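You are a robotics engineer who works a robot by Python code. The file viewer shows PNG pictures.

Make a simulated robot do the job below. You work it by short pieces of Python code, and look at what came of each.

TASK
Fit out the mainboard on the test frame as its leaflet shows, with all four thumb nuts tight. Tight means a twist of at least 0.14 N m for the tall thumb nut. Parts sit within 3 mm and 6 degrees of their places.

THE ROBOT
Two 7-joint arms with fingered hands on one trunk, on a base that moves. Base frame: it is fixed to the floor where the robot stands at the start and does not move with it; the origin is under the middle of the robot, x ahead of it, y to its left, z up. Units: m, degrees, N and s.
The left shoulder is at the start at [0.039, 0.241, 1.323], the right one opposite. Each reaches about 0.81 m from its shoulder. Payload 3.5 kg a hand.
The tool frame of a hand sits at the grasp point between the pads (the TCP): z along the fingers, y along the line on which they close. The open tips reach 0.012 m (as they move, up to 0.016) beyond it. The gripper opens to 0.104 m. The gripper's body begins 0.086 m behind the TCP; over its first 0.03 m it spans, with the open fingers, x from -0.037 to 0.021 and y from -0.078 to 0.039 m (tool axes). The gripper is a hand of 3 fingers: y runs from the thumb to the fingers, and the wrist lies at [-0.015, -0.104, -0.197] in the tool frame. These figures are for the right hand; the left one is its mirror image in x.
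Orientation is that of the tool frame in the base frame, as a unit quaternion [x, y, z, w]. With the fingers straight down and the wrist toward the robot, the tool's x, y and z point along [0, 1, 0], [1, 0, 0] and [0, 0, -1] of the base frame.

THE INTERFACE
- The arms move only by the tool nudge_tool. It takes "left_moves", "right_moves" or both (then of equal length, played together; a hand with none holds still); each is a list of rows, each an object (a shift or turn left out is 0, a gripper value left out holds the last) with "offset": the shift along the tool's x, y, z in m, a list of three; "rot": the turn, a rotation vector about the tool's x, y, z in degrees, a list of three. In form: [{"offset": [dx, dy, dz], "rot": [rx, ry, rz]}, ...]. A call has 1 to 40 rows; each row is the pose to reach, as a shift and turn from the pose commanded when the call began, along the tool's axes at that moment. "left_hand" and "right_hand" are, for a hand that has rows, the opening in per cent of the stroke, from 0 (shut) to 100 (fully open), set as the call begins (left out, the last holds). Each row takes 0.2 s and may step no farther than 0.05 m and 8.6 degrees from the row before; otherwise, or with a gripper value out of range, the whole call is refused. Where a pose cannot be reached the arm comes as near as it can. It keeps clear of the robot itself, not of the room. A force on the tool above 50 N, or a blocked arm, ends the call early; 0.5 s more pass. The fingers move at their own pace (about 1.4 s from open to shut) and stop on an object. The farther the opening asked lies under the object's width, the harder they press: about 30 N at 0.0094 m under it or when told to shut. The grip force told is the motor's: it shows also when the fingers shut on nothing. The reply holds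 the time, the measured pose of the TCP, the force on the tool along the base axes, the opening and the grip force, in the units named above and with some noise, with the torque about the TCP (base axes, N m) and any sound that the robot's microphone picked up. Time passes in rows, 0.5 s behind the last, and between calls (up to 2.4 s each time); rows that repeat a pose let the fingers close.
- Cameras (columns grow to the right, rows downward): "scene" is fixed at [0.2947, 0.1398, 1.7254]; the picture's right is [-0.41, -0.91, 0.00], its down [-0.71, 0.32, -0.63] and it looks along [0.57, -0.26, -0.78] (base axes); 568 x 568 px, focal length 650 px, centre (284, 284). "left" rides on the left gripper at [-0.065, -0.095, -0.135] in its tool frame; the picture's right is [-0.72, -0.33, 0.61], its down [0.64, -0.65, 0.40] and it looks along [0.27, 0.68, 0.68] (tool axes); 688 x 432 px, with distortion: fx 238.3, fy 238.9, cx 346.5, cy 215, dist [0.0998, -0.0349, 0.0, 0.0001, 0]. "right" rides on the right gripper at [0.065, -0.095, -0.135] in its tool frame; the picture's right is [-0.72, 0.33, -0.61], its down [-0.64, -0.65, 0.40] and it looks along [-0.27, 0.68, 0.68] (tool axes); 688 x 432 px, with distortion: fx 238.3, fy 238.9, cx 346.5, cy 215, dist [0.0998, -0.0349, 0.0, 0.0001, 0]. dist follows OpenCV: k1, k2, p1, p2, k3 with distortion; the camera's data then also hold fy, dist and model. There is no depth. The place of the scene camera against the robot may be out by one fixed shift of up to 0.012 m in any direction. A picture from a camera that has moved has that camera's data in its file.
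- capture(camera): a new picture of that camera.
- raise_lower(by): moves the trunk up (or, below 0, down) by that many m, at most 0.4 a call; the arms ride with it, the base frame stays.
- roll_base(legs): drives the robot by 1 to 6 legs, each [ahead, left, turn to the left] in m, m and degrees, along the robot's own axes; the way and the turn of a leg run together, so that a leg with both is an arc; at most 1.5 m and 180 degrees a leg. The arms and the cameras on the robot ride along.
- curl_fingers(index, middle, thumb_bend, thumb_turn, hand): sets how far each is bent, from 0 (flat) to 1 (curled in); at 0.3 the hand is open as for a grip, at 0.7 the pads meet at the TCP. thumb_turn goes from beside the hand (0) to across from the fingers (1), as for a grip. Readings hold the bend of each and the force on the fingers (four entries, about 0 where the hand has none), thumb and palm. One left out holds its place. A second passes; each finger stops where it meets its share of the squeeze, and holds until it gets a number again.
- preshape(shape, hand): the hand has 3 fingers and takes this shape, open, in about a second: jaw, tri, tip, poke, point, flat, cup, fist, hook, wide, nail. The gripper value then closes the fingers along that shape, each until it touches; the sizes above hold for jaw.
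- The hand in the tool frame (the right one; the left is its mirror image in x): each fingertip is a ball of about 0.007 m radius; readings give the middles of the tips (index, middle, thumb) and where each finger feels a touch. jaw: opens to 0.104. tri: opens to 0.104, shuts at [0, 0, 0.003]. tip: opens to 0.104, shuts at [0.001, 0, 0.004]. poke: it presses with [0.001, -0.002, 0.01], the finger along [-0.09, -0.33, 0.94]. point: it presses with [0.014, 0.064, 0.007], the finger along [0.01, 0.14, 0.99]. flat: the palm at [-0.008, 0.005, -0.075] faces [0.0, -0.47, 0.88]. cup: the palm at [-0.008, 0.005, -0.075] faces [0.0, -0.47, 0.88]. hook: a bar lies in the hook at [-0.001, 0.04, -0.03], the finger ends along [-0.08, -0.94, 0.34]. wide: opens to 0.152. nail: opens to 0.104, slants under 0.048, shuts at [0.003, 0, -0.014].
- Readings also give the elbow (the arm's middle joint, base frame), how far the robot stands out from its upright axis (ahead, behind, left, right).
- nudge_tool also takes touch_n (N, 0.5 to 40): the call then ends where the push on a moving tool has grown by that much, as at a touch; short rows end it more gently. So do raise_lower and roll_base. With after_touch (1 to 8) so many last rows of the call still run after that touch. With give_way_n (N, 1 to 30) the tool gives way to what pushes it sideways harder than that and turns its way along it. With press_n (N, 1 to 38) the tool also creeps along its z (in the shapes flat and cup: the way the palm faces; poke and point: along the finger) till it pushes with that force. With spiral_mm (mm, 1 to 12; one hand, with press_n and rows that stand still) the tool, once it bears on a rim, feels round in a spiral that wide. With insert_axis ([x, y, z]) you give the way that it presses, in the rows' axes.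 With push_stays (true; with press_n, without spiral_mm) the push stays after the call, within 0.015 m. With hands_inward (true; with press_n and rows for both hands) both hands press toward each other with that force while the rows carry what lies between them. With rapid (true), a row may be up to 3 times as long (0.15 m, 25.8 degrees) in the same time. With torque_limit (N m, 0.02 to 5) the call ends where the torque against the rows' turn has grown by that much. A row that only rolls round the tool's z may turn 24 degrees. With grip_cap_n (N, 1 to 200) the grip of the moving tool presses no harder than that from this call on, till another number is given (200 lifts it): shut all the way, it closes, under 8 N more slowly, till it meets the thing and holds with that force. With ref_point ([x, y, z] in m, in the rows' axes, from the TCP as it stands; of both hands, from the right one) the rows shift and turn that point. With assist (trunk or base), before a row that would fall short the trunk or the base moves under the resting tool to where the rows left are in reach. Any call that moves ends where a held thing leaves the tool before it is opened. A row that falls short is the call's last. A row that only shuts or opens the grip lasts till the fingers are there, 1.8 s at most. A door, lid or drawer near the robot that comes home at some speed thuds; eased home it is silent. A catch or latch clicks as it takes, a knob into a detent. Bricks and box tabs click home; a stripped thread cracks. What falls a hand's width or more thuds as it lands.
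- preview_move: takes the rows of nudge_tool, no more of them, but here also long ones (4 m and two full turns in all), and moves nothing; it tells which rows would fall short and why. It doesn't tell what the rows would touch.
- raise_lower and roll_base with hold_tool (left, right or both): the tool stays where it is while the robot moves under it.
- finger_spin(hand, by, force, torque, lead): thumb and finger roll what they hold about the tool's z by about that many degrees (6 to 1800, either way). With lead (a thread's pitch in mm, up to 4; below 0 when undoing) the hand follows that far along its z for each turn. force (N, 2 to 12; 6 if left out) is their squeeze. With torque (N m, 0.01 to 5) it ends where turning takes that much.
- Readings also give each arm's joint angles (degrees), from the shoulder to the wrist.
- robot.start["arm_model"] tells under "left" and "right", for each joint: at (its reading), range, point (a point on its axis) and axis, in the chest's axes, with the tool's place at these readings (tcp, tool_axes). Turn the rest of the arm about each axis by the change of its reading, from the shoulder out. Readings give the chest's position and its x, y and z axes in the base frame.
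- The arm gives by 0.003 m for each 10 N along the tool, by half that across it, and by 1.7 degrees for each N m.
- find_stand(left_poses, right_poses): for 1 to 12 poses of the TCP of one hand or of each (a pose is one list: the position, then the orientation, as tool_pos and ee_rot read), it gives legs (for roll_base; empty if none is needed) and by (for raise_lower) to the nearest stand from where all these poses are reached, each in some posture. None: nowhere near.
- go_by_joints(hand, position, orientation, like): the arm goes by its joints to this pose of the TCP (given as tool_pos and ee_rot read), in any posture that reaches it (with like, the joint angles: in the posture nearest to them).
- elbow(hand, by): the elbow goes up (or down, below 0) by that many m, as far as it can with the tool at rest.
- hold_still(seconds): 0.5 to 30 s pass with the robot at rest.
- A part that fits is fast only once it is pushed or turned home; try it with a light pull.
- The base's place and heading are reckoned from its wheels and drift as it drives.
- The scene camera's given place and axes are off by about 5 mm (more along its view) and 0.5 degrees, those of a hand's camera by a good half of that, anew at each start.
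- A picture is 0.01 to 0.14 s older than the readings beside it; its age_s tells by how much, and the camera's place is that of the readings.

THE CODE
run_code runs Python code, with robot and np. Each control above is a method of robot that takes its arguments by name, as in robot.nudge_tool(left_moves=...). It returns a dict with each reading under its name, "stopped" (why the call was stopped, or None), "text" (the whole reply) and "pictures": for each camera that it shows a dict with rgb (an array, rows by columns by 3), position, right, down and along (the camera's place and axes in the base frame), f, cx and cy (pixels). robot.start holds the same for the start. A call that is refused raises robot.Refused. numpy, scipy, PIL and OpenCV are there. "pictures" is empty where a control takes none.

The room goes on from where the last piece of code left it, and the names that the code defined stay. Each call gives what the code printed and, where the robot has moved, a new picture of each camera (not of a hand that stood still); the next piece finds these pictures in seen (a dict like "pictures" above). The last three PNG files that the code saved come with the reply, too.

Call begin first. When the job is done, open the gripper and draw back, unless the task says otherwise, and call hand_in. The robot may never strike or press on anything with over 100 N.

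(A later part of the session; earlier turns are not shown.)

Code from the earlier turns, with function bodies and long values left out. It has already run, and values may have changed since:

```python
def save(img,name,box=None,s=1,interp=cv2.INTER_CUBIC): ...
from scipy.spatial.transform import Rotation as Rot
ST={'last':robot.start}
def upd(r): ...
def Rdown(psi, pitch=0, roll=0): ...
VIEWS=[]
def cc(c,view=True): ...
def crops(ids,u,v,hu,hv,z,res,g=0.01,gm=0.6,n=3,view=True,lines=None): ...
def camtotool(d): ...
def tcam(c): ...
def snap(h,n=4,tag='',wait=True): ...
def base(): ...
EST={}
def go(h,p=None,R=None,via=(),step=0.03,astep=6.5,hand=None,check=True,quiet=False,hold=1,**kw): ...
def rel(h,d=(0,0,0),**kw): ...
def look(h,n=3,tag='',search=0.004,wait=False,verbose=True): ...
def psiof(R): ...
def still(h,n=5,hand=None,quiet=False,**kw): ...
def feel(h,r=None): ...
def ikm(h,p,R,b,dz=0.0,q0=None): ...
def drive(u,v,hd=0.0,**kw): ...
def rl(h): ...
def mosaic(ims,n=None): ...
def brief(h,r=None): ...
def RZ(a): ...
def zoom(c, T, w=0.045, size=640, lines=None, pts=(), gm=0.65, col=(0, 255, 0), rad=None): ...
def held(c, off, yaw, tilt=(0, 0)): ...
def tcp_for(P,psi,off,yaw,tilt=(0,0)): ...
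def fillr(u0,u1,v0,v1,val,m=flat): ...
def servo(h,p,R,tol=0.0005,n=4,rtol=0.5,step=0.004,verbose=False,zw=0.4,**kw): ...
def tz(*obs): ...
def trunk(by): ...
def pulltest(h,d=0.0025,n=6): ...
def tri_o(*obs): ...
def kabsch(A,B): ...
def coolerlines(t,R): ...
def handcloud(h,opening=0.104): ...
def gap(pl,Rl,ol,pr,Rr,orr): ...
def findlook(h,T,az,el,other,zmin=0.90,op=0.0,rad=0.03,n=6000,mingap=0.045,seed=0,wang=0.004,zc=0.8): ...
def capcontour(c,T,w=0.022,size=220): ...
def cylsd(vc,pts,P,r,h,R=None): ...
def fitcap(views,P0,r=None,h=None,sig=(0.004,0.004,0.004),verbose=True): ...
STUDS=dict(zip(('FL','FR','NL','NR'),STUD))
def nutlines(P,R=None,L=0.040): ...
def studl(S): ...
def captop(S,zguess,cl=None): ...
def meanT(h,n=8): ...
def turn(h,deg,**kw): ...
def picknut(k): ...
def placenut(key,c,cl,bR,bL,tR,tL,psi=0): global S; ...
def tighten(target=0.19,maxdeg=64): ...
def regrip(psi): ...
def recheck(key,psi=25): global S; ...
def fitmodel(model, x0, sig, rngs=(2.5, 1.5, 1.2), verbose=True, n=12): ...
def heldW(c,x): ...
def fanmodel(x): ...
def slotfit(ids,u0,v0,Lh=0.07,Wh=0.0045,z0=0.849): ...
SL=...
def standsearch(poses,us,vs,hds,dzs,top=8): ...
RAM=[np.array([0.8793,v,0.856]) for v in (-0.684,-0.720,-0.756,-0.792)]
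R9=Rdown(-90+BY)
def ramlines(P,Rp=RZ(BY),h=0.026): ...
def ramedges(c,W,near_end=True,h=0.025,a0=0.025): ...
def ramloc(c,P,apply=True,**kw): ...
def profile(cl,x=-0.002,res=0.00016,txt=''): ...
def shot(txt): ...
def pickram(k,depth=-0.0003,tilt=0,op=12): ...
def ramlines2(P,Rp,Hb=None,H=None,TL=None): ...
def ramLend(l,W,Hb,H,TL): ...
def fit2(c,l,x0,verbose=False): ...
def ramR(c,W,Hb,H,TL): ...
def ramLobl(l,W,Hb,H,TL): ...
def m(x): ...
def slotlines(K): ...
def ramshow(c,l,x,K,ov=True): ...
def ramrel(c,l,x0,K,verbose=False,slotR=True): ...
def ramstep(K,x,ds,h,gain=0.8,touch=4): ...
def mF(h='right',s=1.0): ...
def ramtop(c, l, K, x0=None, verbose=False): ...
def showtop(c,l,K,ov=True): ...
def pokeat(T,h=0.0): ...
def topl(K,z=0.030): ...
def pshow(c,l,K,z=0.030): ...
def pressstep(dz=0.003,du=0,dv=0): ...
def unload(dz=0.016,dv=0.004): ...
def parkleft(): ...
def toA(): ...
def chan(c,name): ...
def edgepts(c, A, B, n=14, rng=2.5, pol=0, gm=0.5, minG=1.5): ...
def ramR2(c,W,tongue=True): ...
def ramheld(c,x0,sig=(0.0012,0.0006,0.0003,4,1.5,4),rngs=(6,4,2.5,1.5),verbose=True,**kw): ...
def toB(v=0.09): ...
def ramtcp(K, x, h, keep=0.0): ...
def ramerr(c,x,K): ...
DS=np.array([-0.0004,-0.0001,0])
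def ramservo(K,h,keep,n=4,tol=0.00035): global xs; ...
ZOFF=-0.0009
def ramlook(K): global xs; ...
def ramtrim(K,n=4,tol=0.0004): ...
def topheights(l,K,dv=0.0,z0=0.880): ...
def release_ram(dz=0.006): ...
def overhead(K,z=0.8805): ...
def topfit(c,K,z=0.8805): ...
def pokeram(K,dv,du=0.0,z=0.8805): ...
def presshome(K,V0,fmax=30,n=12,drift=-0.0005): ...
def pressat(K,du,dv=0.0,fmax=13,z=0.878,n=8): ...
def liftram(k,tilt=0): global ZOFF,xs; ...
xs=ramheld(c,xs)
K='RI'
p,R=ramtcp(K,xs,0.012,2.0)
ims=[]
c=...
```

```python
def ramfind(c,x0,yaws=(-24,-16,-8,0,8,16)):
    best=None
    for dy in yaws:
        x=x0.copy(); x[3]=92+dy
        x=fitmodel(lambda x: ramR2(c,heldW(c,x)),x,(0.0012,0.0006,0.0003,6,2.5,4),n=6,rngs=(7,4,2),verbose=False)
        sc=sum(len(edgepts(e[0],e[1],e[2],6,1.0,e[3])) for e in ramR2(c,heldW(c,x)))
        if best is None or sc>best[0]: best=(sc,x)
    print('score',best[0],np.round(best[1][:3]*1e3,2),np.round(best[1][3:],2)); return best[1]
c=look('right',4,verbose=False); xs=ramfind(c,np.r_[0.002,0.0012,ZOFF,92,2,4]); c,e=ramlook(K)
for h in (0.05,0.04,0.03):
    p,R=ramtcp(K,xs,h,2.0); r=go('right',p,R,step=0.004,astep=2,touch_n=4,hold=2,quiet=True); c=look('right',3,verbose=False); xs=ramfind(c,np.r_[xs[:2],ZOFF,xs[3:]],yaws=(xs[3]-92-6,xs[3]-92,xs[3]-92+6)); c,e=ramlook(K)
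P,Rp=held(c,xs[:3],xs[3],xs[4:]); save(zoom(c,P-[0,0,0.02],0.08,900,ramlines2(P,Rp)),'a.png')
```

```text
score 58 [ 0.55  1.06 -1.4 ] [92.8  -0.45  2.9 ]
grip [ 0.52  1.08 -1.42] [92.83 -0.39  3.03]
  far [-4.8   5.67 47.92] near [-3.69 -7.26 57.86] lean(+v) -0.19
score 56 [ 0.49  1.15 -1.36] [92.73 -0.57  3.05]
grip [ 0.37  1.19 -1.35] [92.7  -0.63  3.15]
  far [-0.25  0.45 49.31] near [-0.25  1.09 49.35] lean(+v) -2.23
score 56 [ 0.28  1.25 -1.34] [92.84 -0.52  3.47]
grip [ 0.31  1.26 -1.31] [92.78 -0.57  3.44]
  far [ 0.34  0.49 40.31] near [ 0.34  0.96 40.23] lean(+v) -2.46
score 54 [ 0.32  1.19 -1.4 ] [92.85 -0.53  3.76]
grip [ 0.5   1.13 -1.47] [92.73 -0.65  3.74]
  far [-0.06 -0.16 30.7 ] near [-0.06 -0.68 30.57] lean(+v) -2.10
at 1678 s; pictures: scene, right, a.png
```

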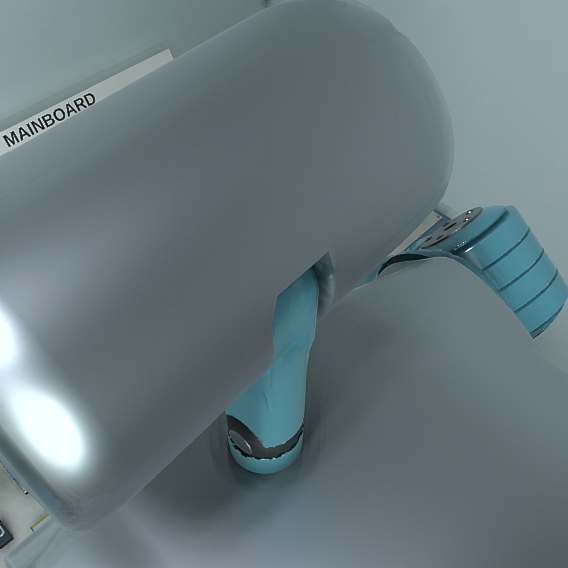

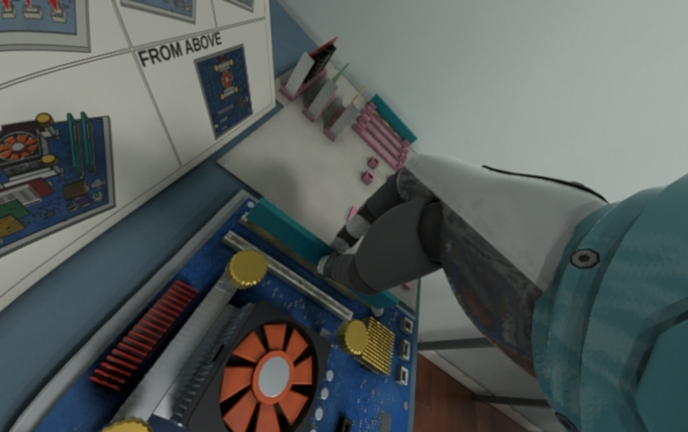

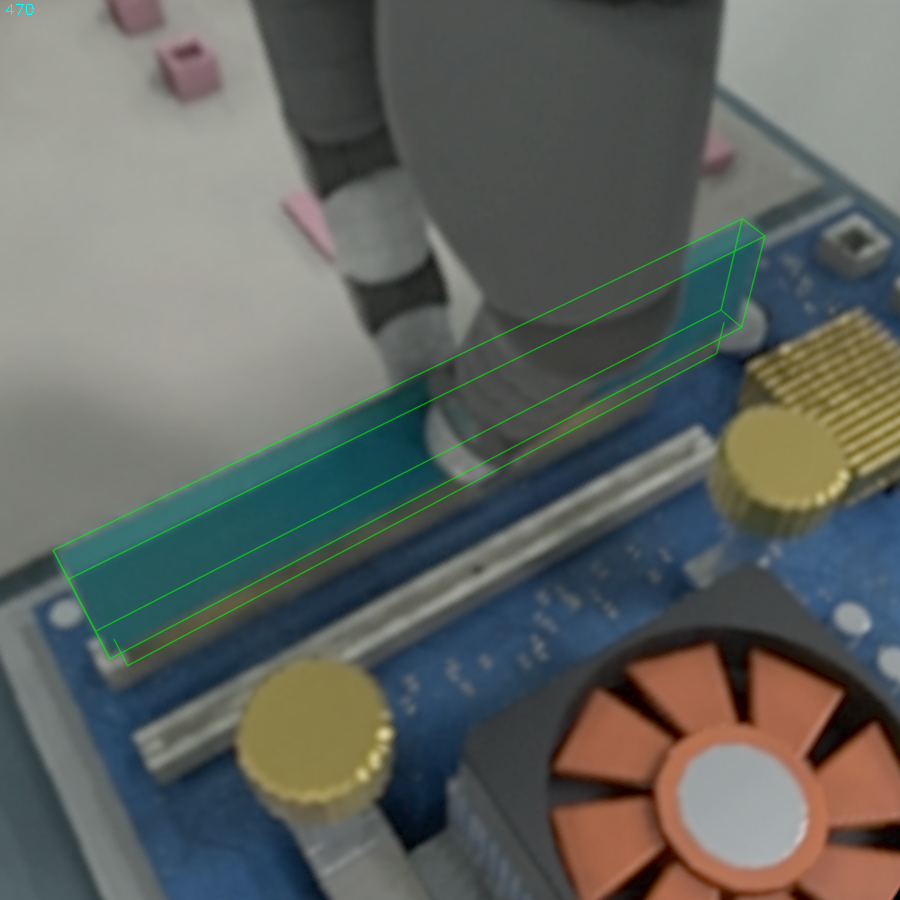

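```python
_edgepts1=edgepts
def edgepts(c,A,B,n=14,rng=2.5,pol=0,gm=0.5,minG=1.5):
    out=_edgepts1(c,A,B,n,rng,pol,gm,minG); o=cc(c)['position']; A=np.array(A);B=np.array(B); keep=[]
    for k in out:
        P=A+(B-A)*k[0]; ok=True
        if P[2]<0.896:
            for z in (0.8964,0.886):
                Q=o+(P-o)*(z-o[2])/(P[2]-o[2])
                if z>P[2] and min(np.linalg.norm(Q[:2]-s[:2]) for s in STUDS.values())<0.0128: ok=False
        if ok: keep.append(k)
    return keep
for h in (0.012,0.005,0.0025):
    p,R=ramtcp(K,xs,h,2.0); r=go('right',p+DS,R,step=0.003,astep=2,touch_n=4,hold=0,quiet=True); c,e=ramlook(K)
c,e=ramtrim(K,n=3)
save(np.vstack([ramshow(c,None,xs,K),ramshow(c,None,xs,K,False)]),'a.png')
```

```text
grip [ 0.46  1.24 -1.62] [92.86 -0.65  3.33]
  far [-0.35  0.93 12.18] near [-0.34  0.08 12.11] lean(+v) -1.64
grip [ 0.46  1.14 -1.55] [92.93 -0.25  3.72]
  far [ 0.13 -0.6   5.31] near [ 0.15 -0.34  3.74] lean(+v) -2.48
grip [ 0.6   1.29 -1.49] [92.82 -0.45  3.92]
  far [-1.11 -0.99  2.35] near [-1.1  -0.55  2.65] lean(+v) -1.92
grip [ 0.46  1.28 -1.52] [92.97 -0.34  3.94]
  far [-1.18 -0.82  2.52] near [-1.18 -0.67  2.58] lean(+v) -1.95
grip [ 0.56  1.24 -1.52] [92.9  -0.4   4.02]
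  far [-0.28 -0.03  2.46] near [-0.28  0.23  2.59] lean(+v) -2.02
at 1682 s; pictures: scene, right, a.png
```

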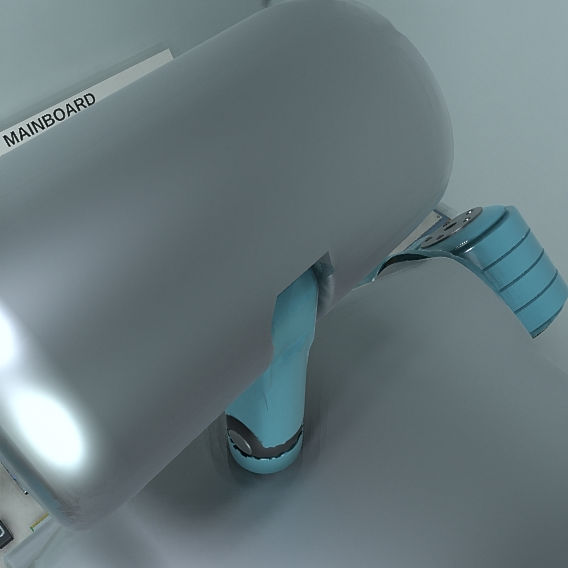

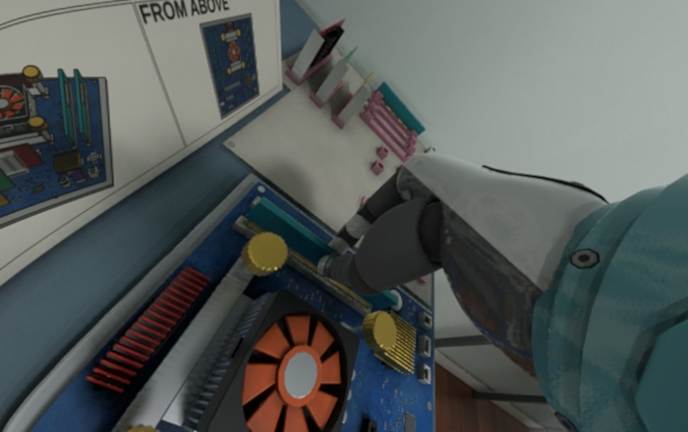

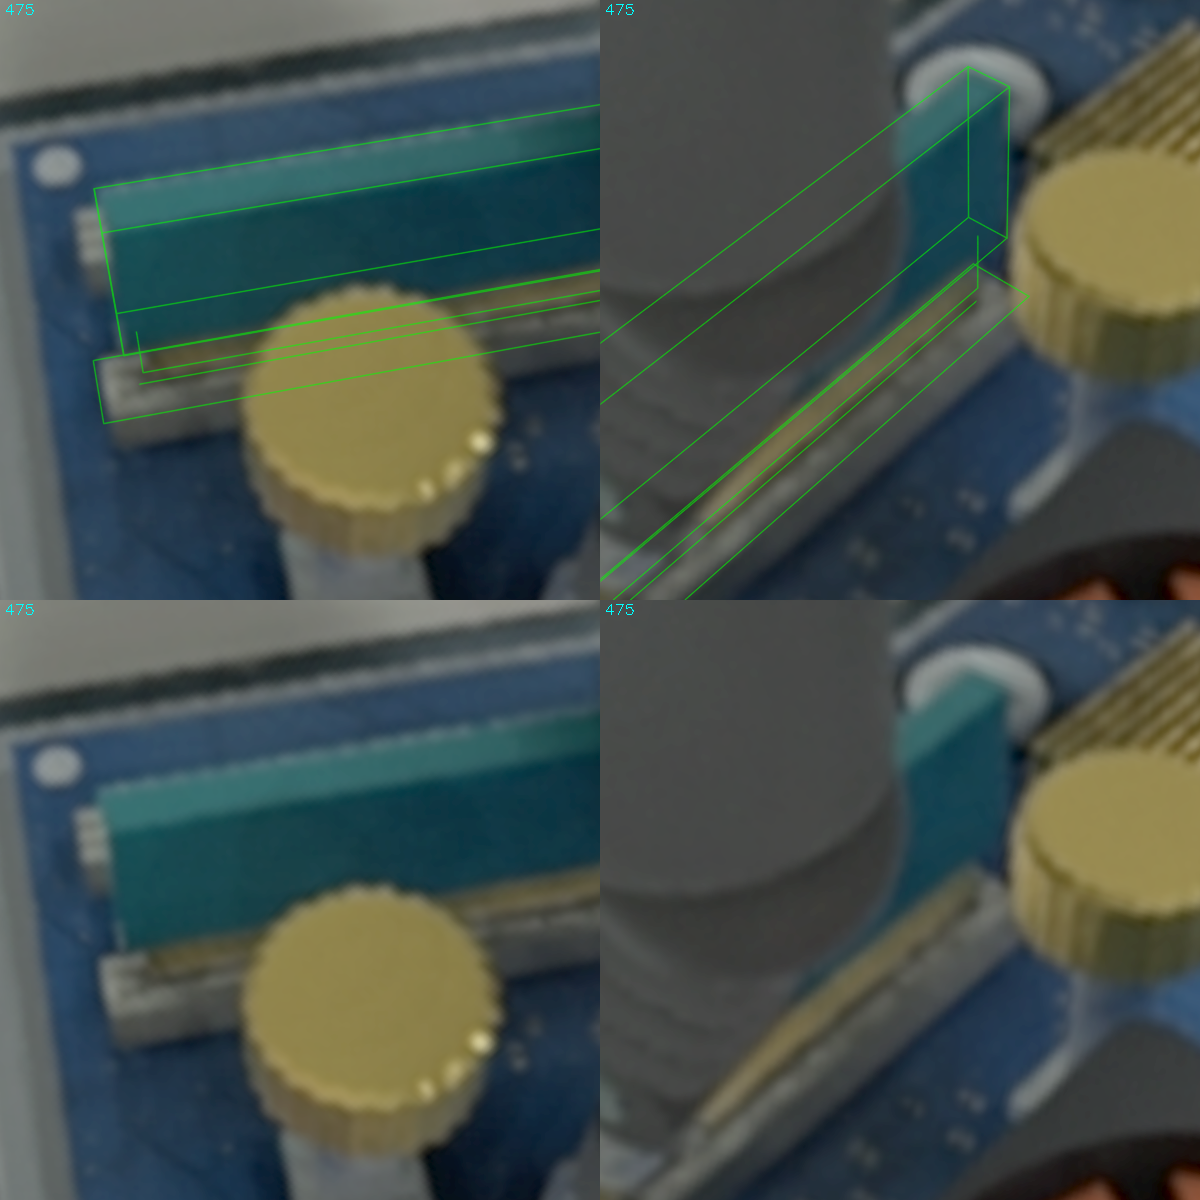

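```python
z0=EST['right'][0][2]
r=rel('right',(0,0,-0.009),step=0.0006,touch_n=5,hold=0); c1=look('right',4,verbose=False); print('sank',(z0-EST['right'][0][2])*1e3,EST['right'][0])
r=rel('right',(0,0,-0.007),step=0.0005,touch_n=10,hold=0); c=look('right',4,verbose=False); print('sank',(z0-EST['right'][0][2])*1e3,EST['right'][0])
save(np.vstack([ramshow(c1,None,xs,K,False),ramshow(c,None,xs,K,False)]),'a.png')
```

```text
r p=[ 920.3 -354.6  878.3] psi=-92.7 z=[-0.    -0.033] F=[0.1 0.3 1.7] T=[-0.02  0.01  0.02] op=4.9 gf=15.4 elb=[ 0.64 -0.3   1.1 ] q=[38, -1, -12, 55, -32, -99, 100] STOP stopped in row 14 (right hand): touch {'right_touch': [[0.0009, 0.0039, 0.0035], None, [0.001, -0.0018, 0.0025]]}
sank 4.18390327628404 [ 0.92   -0.3546  0.8786]
r p=[ 920.2 -354.3  877. ] psi=-92.7 z=[-0.    -0.033] F=[-0.6 -0.6  2.1] T=[-0.02  0.01  0.01] op=4.9 gf=15.6 elb=[ 0.64 -0.3   1.09] q=[39, 0, -15, 55, -29, -100, 101] STOP stopped in row 15 (right hand): touch {'right_touch': [[0.0012, 0.0037, 0.0031], None, [0.0011, -0.0012, 0.0028]]}
sank 4.923637524324231 [ 0.92   -0.3545  0.8778]
at 1689 s; pictures: scene, right, a.png
```

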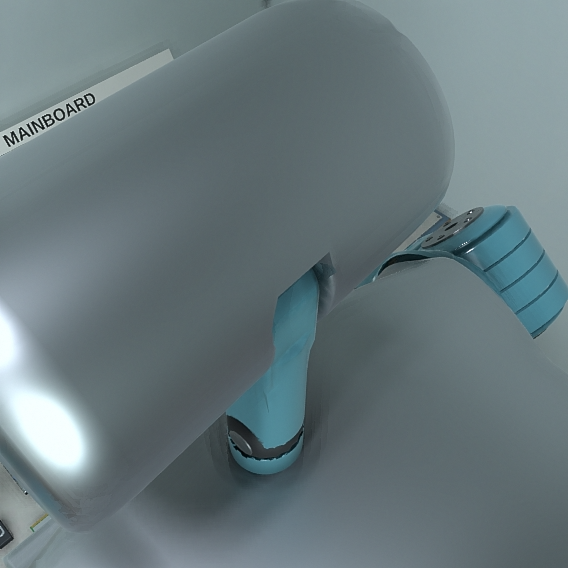

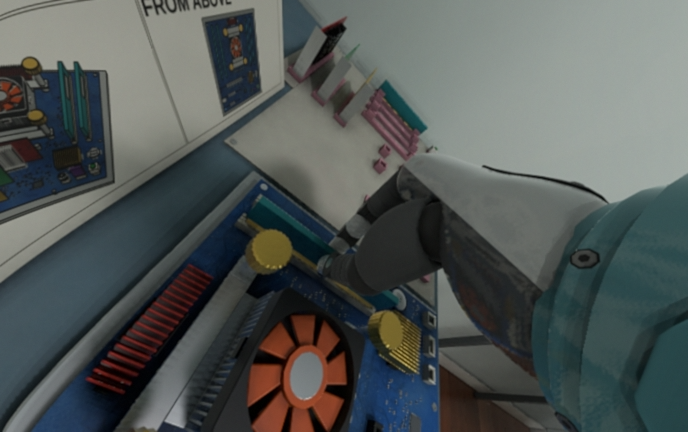

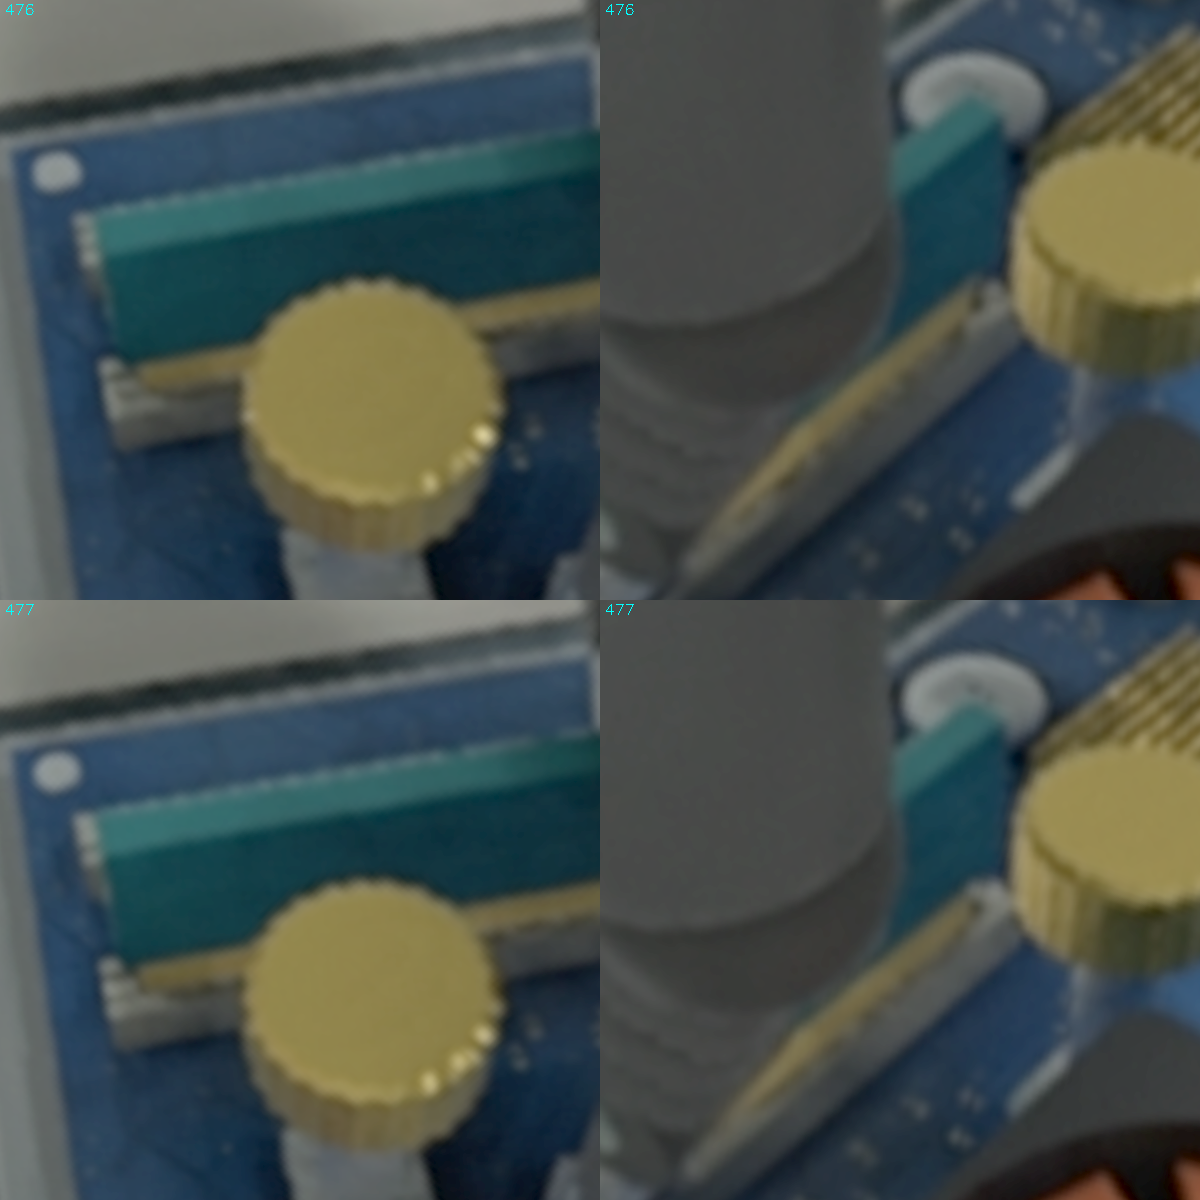

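```python
r=rel('right',(-0.0007,0,-0.0075),step=0.0006,hold=1); F=mF(s=0.5); c=look('right',3,verbose=False); print(F,EST['right'][0])
release_ram(0.0065); c,dv=overhead(K)
save(crops([c['id']],0.92,SL[K][1]-0.005,0.08,0.03,0.8805,0.00018,g=0.01,lines=topl(K,0.0305),n=1),'a.png')
```

```text
(off aim by [ 0.9 -1.8  6.2] mm 0.3 deg)
r p=[ 920.2 -356.3  876.5] psi=-92.9 z=[ 0.002 -0.031] F=[-1.1  0.1 13.5] T=[ 0.02 -0.01  0.  ] op=5.4 gf=15.0 elb=[ 0.64 -0.3   1.1 ] q=[39, 0, -15, 54, -29, -99, 102] {'right_touch': [[0.0008, 0.0039, 0.0038], None, [0.0014, -0.0026, 0.0018]]}
[-2.2712 -0.0914 13.28  ] [ 0.9204 -0.3546  0.8762]
[ 0.3588 -0.473   3.1   ]
r p=[ 918.6 -354.8  875.8] psi=-92.7 z=[-0.005 -0.028] F=[ 0.4 -0.4  0.8] T=[0.02 0.   0.04] op=10.5 gf=0.1 elb=[ 0.64 -0.3   1.09] q=[38, 0, -15, 55, -29, -100, 101] {'right_touch': [[0.0006, 0.0029, 0.0022], None, None]} meanF=[ 0.4 -0.1  1.2]
  tips [[0.8, 9.9, 3.3], [-8.2, -1.8, -58.8], [0.6, -10.3, 1.7]] ff [0.4, 0.1, 0.0, 0.0, 0.3, 0.1]
r p=[ 918.6 -354.5  892.3] psi=-92.8 z=[-0.005 -0.028] F=[ 0.2  0.2 -0.2] T=[-0.01  0.01  0.02] op=6.5 gf=0.0 elb=[ 0.63 -0.31  1.09] q=[38, 0, -14, 59, -29, -102, 99]
locate 481 r [18, 55] inl 69 med 0.10 dTCP mm [0.56 1.89 0.42] drot [ 0.07 -0.09 -0.04]
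  vis p [ 946.65 -420.18  939.63] est err [-1.59  0.53  0.35] psi 0.28 [0.0005 0.0027]
edges (n,med,mad): [(10, -0.0, 0.0), (10, -0.04, 0.19), (10, -0.02, 0.06), (10, 0.02, 0.12)]
top dv 1.14 yaw 0.06 half width 2.99
at 1705 s; pictures: scene, right, a.png
```

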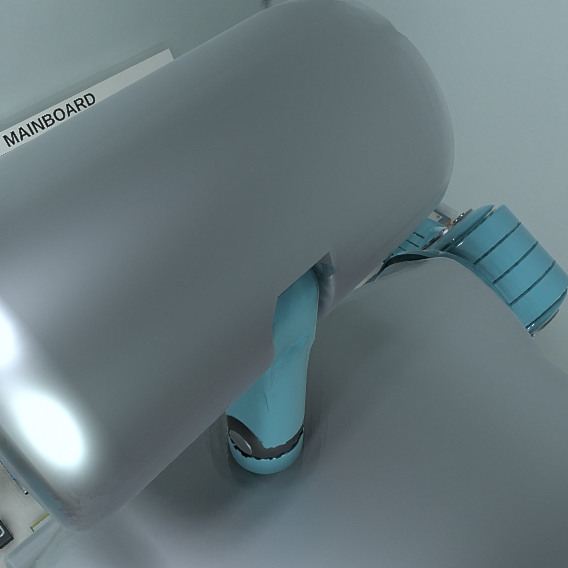

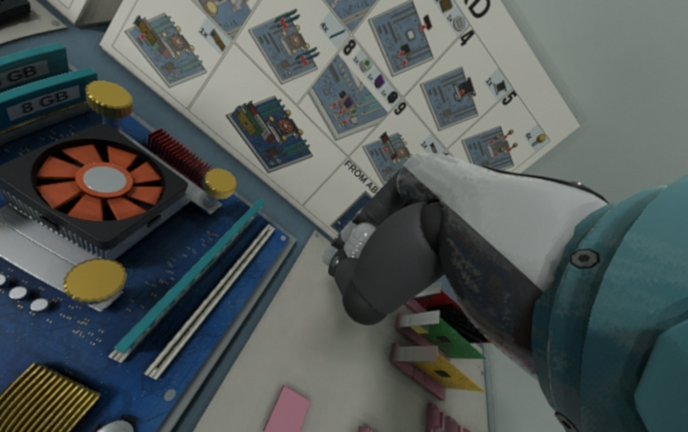

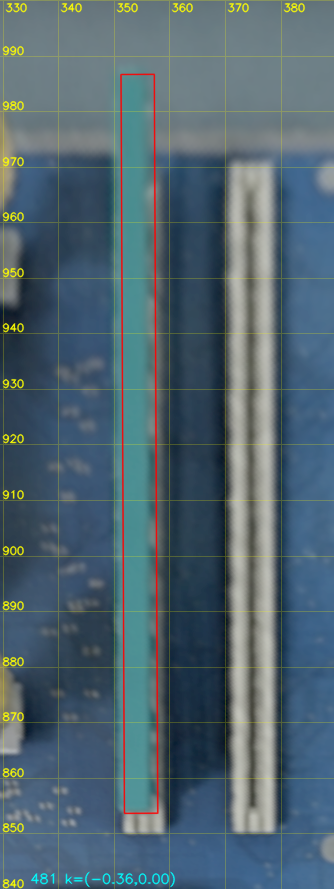

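```python
def pshow(c,l,K,z=0.030): return mosaic([zoom(c,SL[K]+[0.02,0,0.02],0.035,600,topl(K,z)),zoom(c,SL[K]+[-0.06,0,0.015],0.03,600,topl(K,z))]+([zoom(l,SL[K]+[0,0,0.018],0.075,600)] if l else []))
V0,c=pokeram(K,dv,0.0)
r,c=presshome(K,V0,fmax=24,n=14); save(pshow(c,None,K,0.0272),'b.png')
```

```text
servo 2 p [ 918.4  -356.55  894.03] err [ 0.01 -0.48  0.33] rot [-0.25 -0.16 -0.07] F [0.3 0.1 1. ]
r p=[ 916.  -356.3  889. ] psi=0.4 z=[ 0.26  -0.005] F=[ 0.1 -0.   0.6] T=[-0.02  0.01 -0.02] op=0.0 gf=0.1 elb=[ 0.49 -0.44  1.06] q=[9, 27, -15, 97, 8, -45, 24] STOP stopped in row 11 (right hand): touch
V0 -0.3572086032766848 [ 0.9176 -0.3563  0.8908]
F [-0.7  0.4  2.3] p [ 917.4 -356.2  890.7] touch [[0.0045, 0.0027, 0.0106], None, None] None None
F [-1.2  0.7  4.6] p [ 916.9 -357.3  891. ] touch [[0.0049, 0.0035, 0.0116], None, None] None None
F [0.1 1.  6.7] p [ 917.  -356.6  890.8] touch [[0.0051, 0.0041, 0.0115], None, None] None None
F [-1.1  0.8 11.6] p [ 917.9 -357.4  890.6] touch [[0.0053, 0.0021, 0.0096], None, None] None None
F [-1.8  1.  15.9] p [ 916.8 -357.3  890.4] touch [[0.0054, 0.0043, 0.01], None, None] None None
F [-2.3  1.3 18.9] p [ 916.9 -357.   889.5] touch [[0.0054, 0.0047, 0.0114], None, None] None None
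F [-4.5  2.2 23.1] p [ 916.3 -357.4  888.8] touch [[0.0049, 0.0036, 0.0112], None, None] None None
F [-3.3  1.5 27.2] p [ 915.5 -357.2  888.7] touch [[0.0055, 0.0042, 0.0115], None, None] None None
at 1725 s; pictures: scene, right, b.png
```

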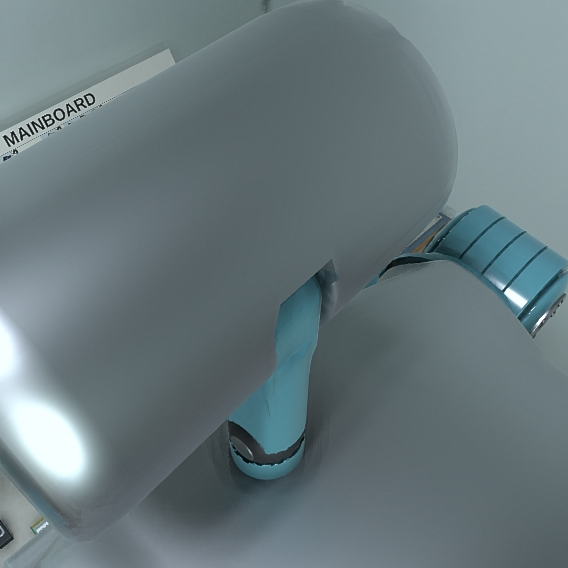

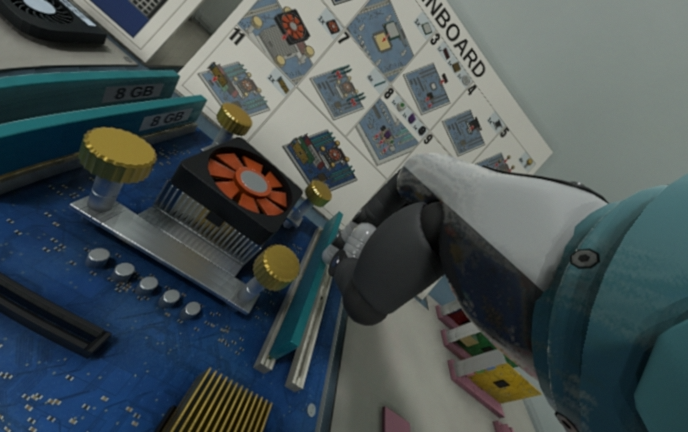

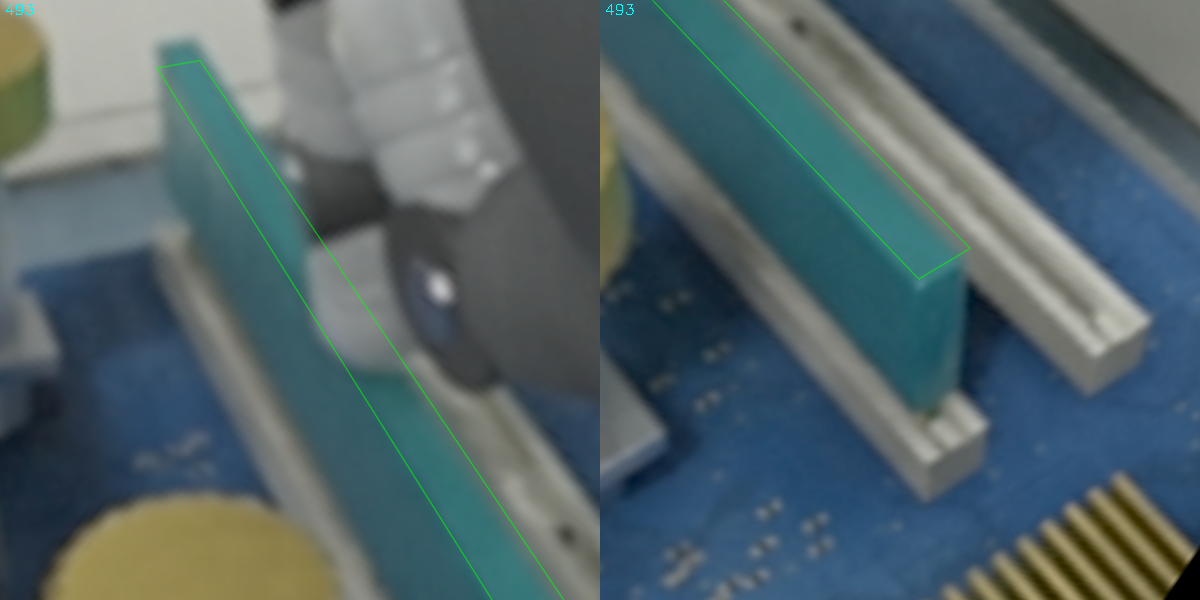

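```python
unload(0.028,0.003)
r,c=pressat(K,0.032,0.0005,fmax=22,z=0.880,n=12); save(pshow(c,None,K,0.0272),'b.png')
```

```text
r p=[ 913.7 -358.1  899.4] psi=0.2 z=[ 0.255 -0.005] F=[-0.1 -0.1  0. ] T=[-0.03 -0.05 -0.02] op=0.0 gf=0.0 elb=[ 0.49 -0.44  1.06] q=[8, 27, -15, 99, 9, -47, 24]
servo 2 p [ 949.98 -356.77  892.62] err [-0.41 -0.07 -0.58] rot [-0.14  0.16  0.01] F [-0.1  0.7 -0.1]
r p=[ 950.5 -358.4  889.8] psi=0.4 z=[ 0.253 -0.001] F=[-0.5  0.2 -0.3] T=[-0.   -0.03  0.01] op=0.0 gf=0.1 elb=[ 0.53 -0.44  1.06] q=[15, 25, -17, 89, 10, -44, 21] STOP stopped in row 10 (right hand): touch
F [-1.7 -0.   4.5] p [ 950.6 -356.3  890.2] touch [[0.005, 0.0015, 0.0095], None, None] None None
F [-0.8  0.5  9.3] p [ 950.8 -358.5  890.1] touch [[0.0038, 0.0053, 0.0121], None, None] None None
F [2.3 0.4 9. ] p [ 951.9 -357.1  890.2] touch [[0.0044, 0.006, 0.0111], None, None] None None
F [-0.1  0.8 12.5] p [ 952.5 -357.   889.3] touch [[0.0046, 0.0009, 0.0089], None, None] None None
F [-4.8  1.  16.3] p [ 951.3 -356.8  888.3] touch [[0.0048, 0.0021, 0.0104], None, None] None None
F [-4.2  0.6 18.2] p [ 951.3 -357.4  886.1] touch [[0.0047, 0.004, 0.0095], None, None] snap None
at 1744 s; pictures: scene, right, b.png
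```

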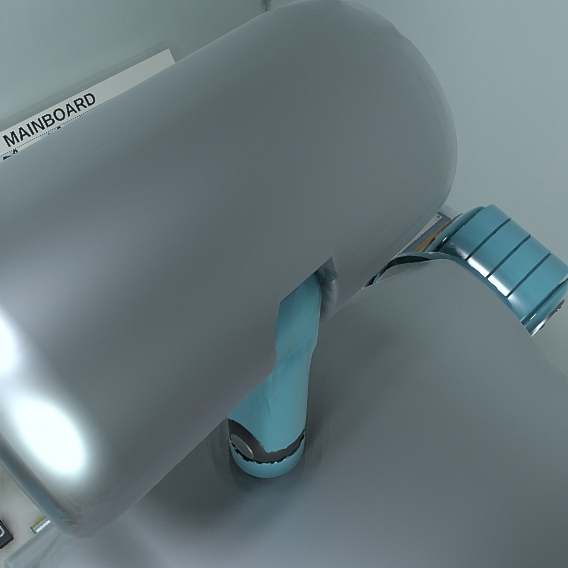

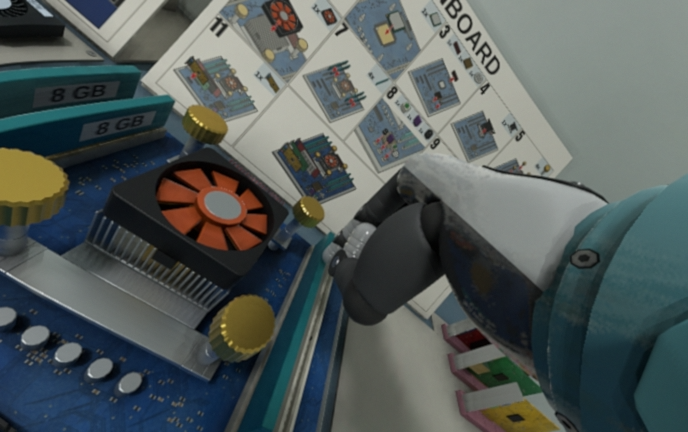

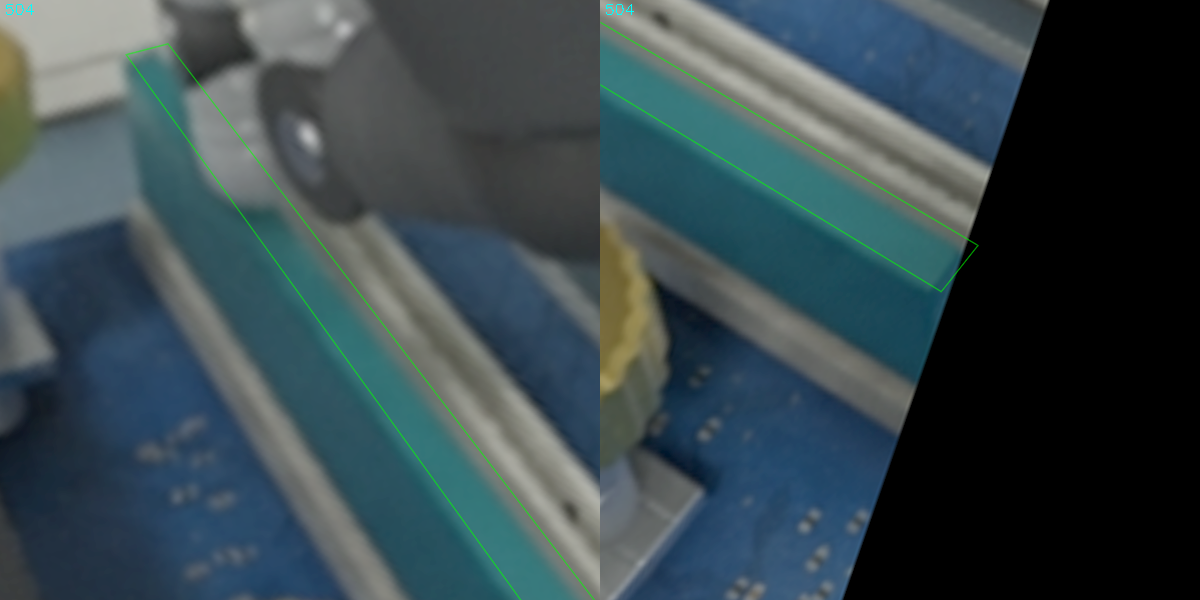

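```python
unload(0.024,0.002)
r=rel('right',(0,0,0.05),step=0.012,quiet=True)
def toA():
    r=go('right',[0.90,base()[1]-0.33,0.97],Rdown(0),quiet=True)
    r=drive(0.412,-0.187); r=go('right',[0.90,-0.42,0.96],Rdown(-10),quiet=True); c=rl('right'); print(base())
toA()
r=upd(robot.preshape(shape='tip',hand='right')); r=still('right',6,hand=12,grip_cap_n=15,quiet=True); c=look('right',verbose=False); print(brief('right',r))
r=go('right',[0.89,-0.54,0.95],Rdown(-45)); c=look('right')
R4=Rot.from_euler('x',-4,degrees=True)*R9; print(R4.as_matrix()[:,2])
r=go('right',RAM[3]+[0,0.03,0.05],R4,quiet=True); c=look('right',4,verbose=False); x=ramloc(c,RAM[3])
c,x=pickram(3,depth=-0.0003,tilt=-4)
save(mosaic([zoom(c,RAM[3]-[0,0,0.01],0.08,900,ramlines(RAM[3]+x[:3]))]),'a.png')
```

```text
r p=[ 947.5 -357.5  899.6] psi=0.4 z=[ 0.253 -0.006] F=[-0.   0.2 -0.2] T=[-0.03  0.01 -0.03] op=0.0 gf=0.1 elb=[ 0.52 -0.44  1.06] q=[15, 25, -17, 90, 11, -46, 21]
base [ 0.416 -0.185  0.132] None [0.541, 0.24, 0.562, 0.491] {}
locate 506 r [32, 62] inl 92 med 0.15 dTCP mm [-0.48  1.09 -1.03] drot [-0.06  0.01 -0.05]
[ 0.416  -0.1831  0.0857]
r p=[ 900.6 -421.5  959.2] psi=-10.1 z=[ 0.001 -0.002] F=[-0.  -0.1  0.7] T=[ 0.01 -0.    0.  ] op=15.1 gf=0.0 elb=[ 0.56 -0.54  1.06] q=[19, 24, -21, 110, 8, -85, 36] meanF=[-0.1 -0.1 -0.1]
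r p=[ 887.8 -539.8  947.6] psi=-45.1 z=[-0.009  0.002] F=[ 1.3 -0.4 -0.2] T=[-0.03  0.01  0.03] op=15.1 gf=0.0 elb=[ 0.55 -0.54  1.06] q=[16, 23, -10, 105, -4, -93, 53]
locate 508 r [2, 18] inl 19 med 0.08 dTCP mm [0.26 1.07 0.91] drot [-0.04  0.01 -0.1 ]
  vis p [ 888.82 -538.6   949.21] est err [ 0.18 -1.29 -0.27] psi -45.07 [-0.0061  0.0016]
[-0.     -0.0698 -0.9976]
edges (n,med,mad): [(7, 0.02, 0.11), (7, -0.04, 0.12), (6, -0.37, 0.06), (8, 0.2, 0.06), (1, -0.33, 0.0), (2, 0.46, 0.0)]
stick seen at [-0.48 -0.19 -0.28] yaw -0.11
edges (n,med,mad): [(8, -0.07, 0.06), (8, 0.18, 0.13), (8, 0.02, 0.06), (2, 1.15, 0.0), (8, 0.08, 0.0), (8, -0.07, 0.0)]
stick seen at [ 0.12 -0.56  0.41] yaw 0.40
edges (n,med,mad): [(7, -0.05, 0.12), (7, 0.07, 0.13), (8, -0.14, 0.13), (5, 0.92, 0.13)]
stick seen at [-0.7   1.48 -0.19] yaw 0.05
r p=[ 877.2 -791.6  854.5] psi=-89.7 z=[-0.001 -0.067] F=[-0.3 -0.1  0.1] T=[ 0.02  0.02 -0.02] op=15.1 gf=0.1 elb=[ 0.61 -0.57  1.11] q=[33, 28, 2, 47, -17, -70, 79]
edges (n,med,mad): [(8, -0.01, 0.06), (8, 0.1, 0.07), (8, -0.11, 0.06), (4, 1.14, 0.0)]
stick seen at [ 0.32  0.67 -0.09] yaw -0.03
edges (n,med,mad): [(8, 0.04, 0.0), (8, -0.03, 0.06), 0, (8, 0.05, 0.06)]
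stick seen at [ 0.58 -0.37  0.05] yaw -0.00
edges (n,med,mad): [(8, -0.02, 0.06), (8, 0.04, 0.06), 0, (8, 0.0, 0.06)]
stick seen at [ 0.49 -0.19  0.03] yaw -0.02
edges (n,med,mad): [(8, 0.05, 0.0), (8, -0.02, 0.07), 0, (8, 0.01, 0.0)]
stick seen at [-0.21  0.89 -0.12] yaw 0.13
err [ 0.0515 -0.7961  0.0149]
at 1767 s; pictures: scene, right, left, a.png
```

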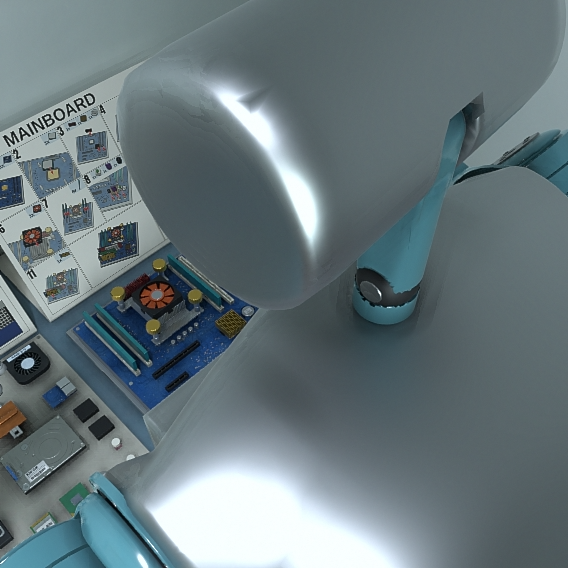

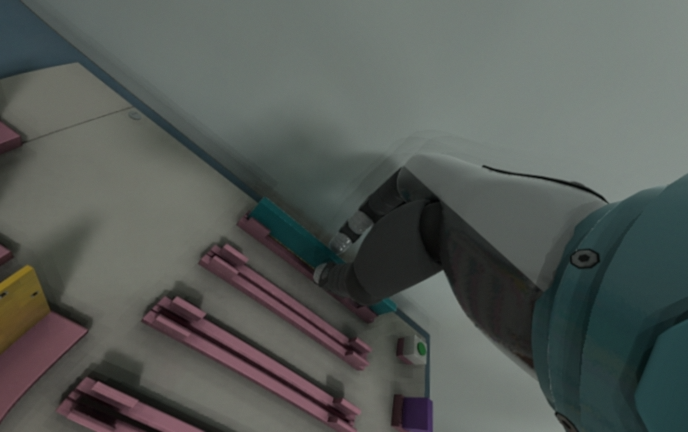

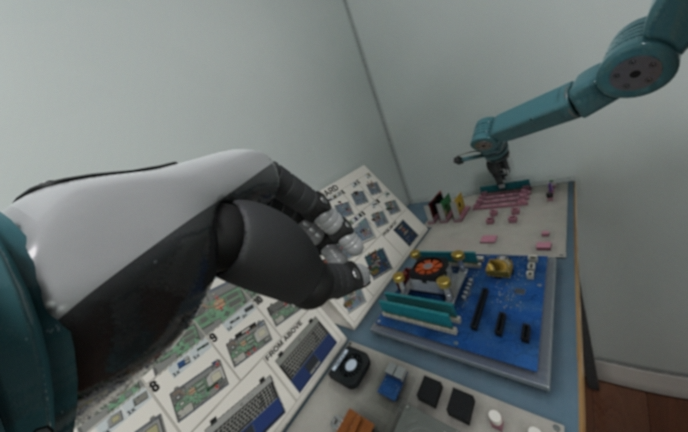

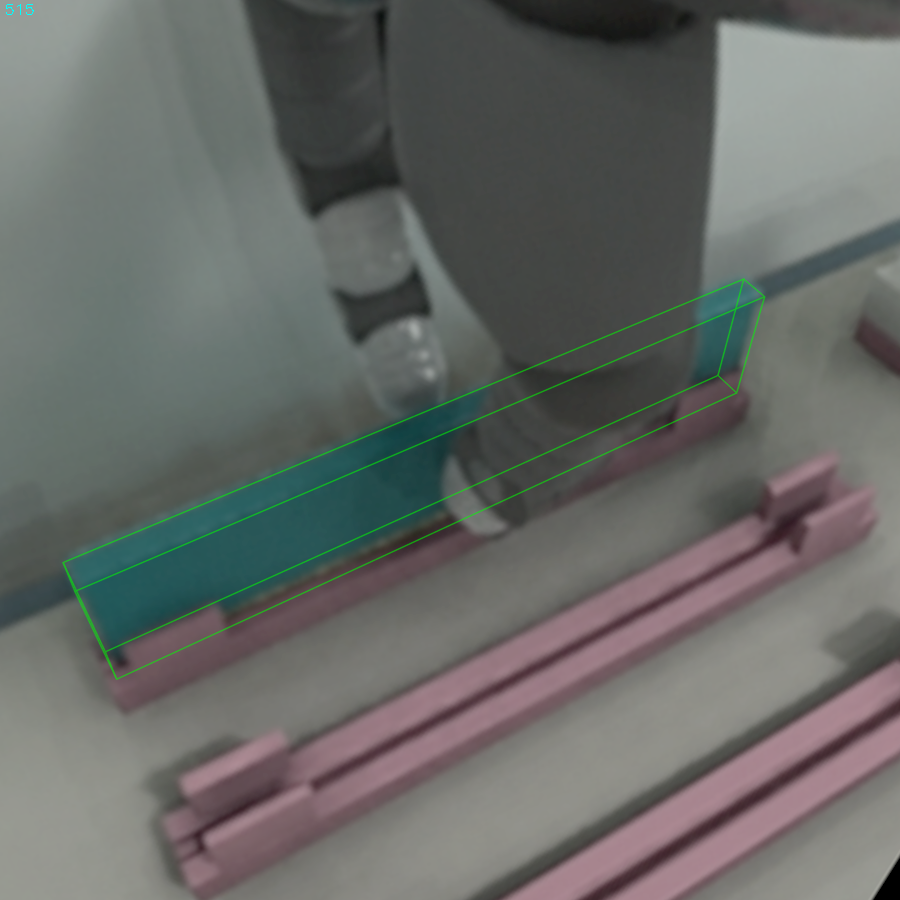

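```python
r=rel('right',(0.0,0.001,0),step=0.001,quiet=True)
r=still('right',7,hand=0,grip_cap_n=18); cg=look('right',verbose=False); x=ramloc(cg,RAM[3],near_end=False,apply=False)
p,R=camtotool(cc(cg)); off=R.inv().apply(RAM[3]+x[:3]-p); print(off*1e3)
r=rel('right',(0,0,0.018),step=0.002,touch_n=6,hold=0); assert not r['stopped']
r=go('right',[0.88,-0.50,0.96],Rdown(-65),via=[([0.879,RAM[3][1]+0.008,0.90],EST['right'][1]),([0.879,RAM[3][1]+0.04,0.94],R9)],step=0.02,quiet=True); c=look('right',4,verbose=False)
xs=ramfind(c,np.r_[off[0],0.0004,off[2],92,0,3]); ZOFF=xs[2]
P,Rp=held(c,xs[:3],xs[3],xs[4:]); save(zoom(c,P-[0,0,0.012],0.08,900,ramlines2(P,Rp)),'b.png')
c=toB(-0.07); xs=ramfind(c,xs); feel('right')
P,Rp=held(c,xs[:3],xs[3],xs[4:]); save(zoom(c,P-[0,0,0.012],0.08,900,ramlines2(P,Rp)),'a.png')
```

```text
r p=[ 879.3 -791.7  854.2] psi=-89.7 z=[-0.002 -0.075] F=[ 0.1  0.9 -0.6] T=[-0.01  0.   -0.07] op=4.3 gf=18.1 elb=[ 0.61 -0.57  1.11] q=[33, 28, 1, 47, -17, -70, 79] {'right_touch': [[0.0021, 0.0035, 0.0029], None, [0.0009, -0.0009, 0.0019]]} meanF=[-0.  -0.3  0.2]
  tips [[2.0, 8.4, 4.0], [-8.8, -3.3, -57.1], [1.4, -7.3, 2.3]] ff [16.0, 0.1, 0.0, 0.0, 15.1, 0.0]
edges (n,med,mad): [(8, 0.03, 0.06), (8, 0.03, 0.0), (7, 0.06, 0.25), 0]
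stick seen at [-0.2   0.14 -0.02] yaw 0.15
[-0.2449 -0.5086 -0.4344]
r p=[ 879.5 -789.1  874.7] psi=-89.7 z=[ 0.002 -0.075] F=[ 0.2  0.6 -0.4] T=[-0.    0.02 -0.01] op=3.5 gf=18.2 elb=[ 0.61 -0.57  1.11] q=[32, 28, 2, 52, -16, -74, 77] {'right_touch': [[0.0021, 0.0042, 0.0036], None, [0.0009, -0.0023, 0.0027]]}
score 60 [ 0.71  0.58 -0.36] [92.96  1.42  6.12]
base [ 0.399 -0.07  -0.514] None [0.507, 0.24, 0.562, 0.363] {'right_touch': [[0.0021, 0.004, 0.0031], None, [0.0021, -0.0026, 0.0038]]}
locate 518 r [20, 24] inl 41 med 0.18 dTCP mm [ 2.6   0.65 -0.04] drot [ 0.07 -0.07  0.23]
[ 0.4    -0.0711 -0.2794]
score 60 [ 0.76  0.56 -0.38] [93.    1.44  6.2 ]
  tips [[2.3, 7.6, 4.4], [-8.9, -1.4, -59.0], [2.5, -7.4, 2.1]] ff [16.1, 0.0, 0.0, 0.1, 16.0, 0.0]
at 1781 s; pictures: scene, right, left, b.png, a.png
```

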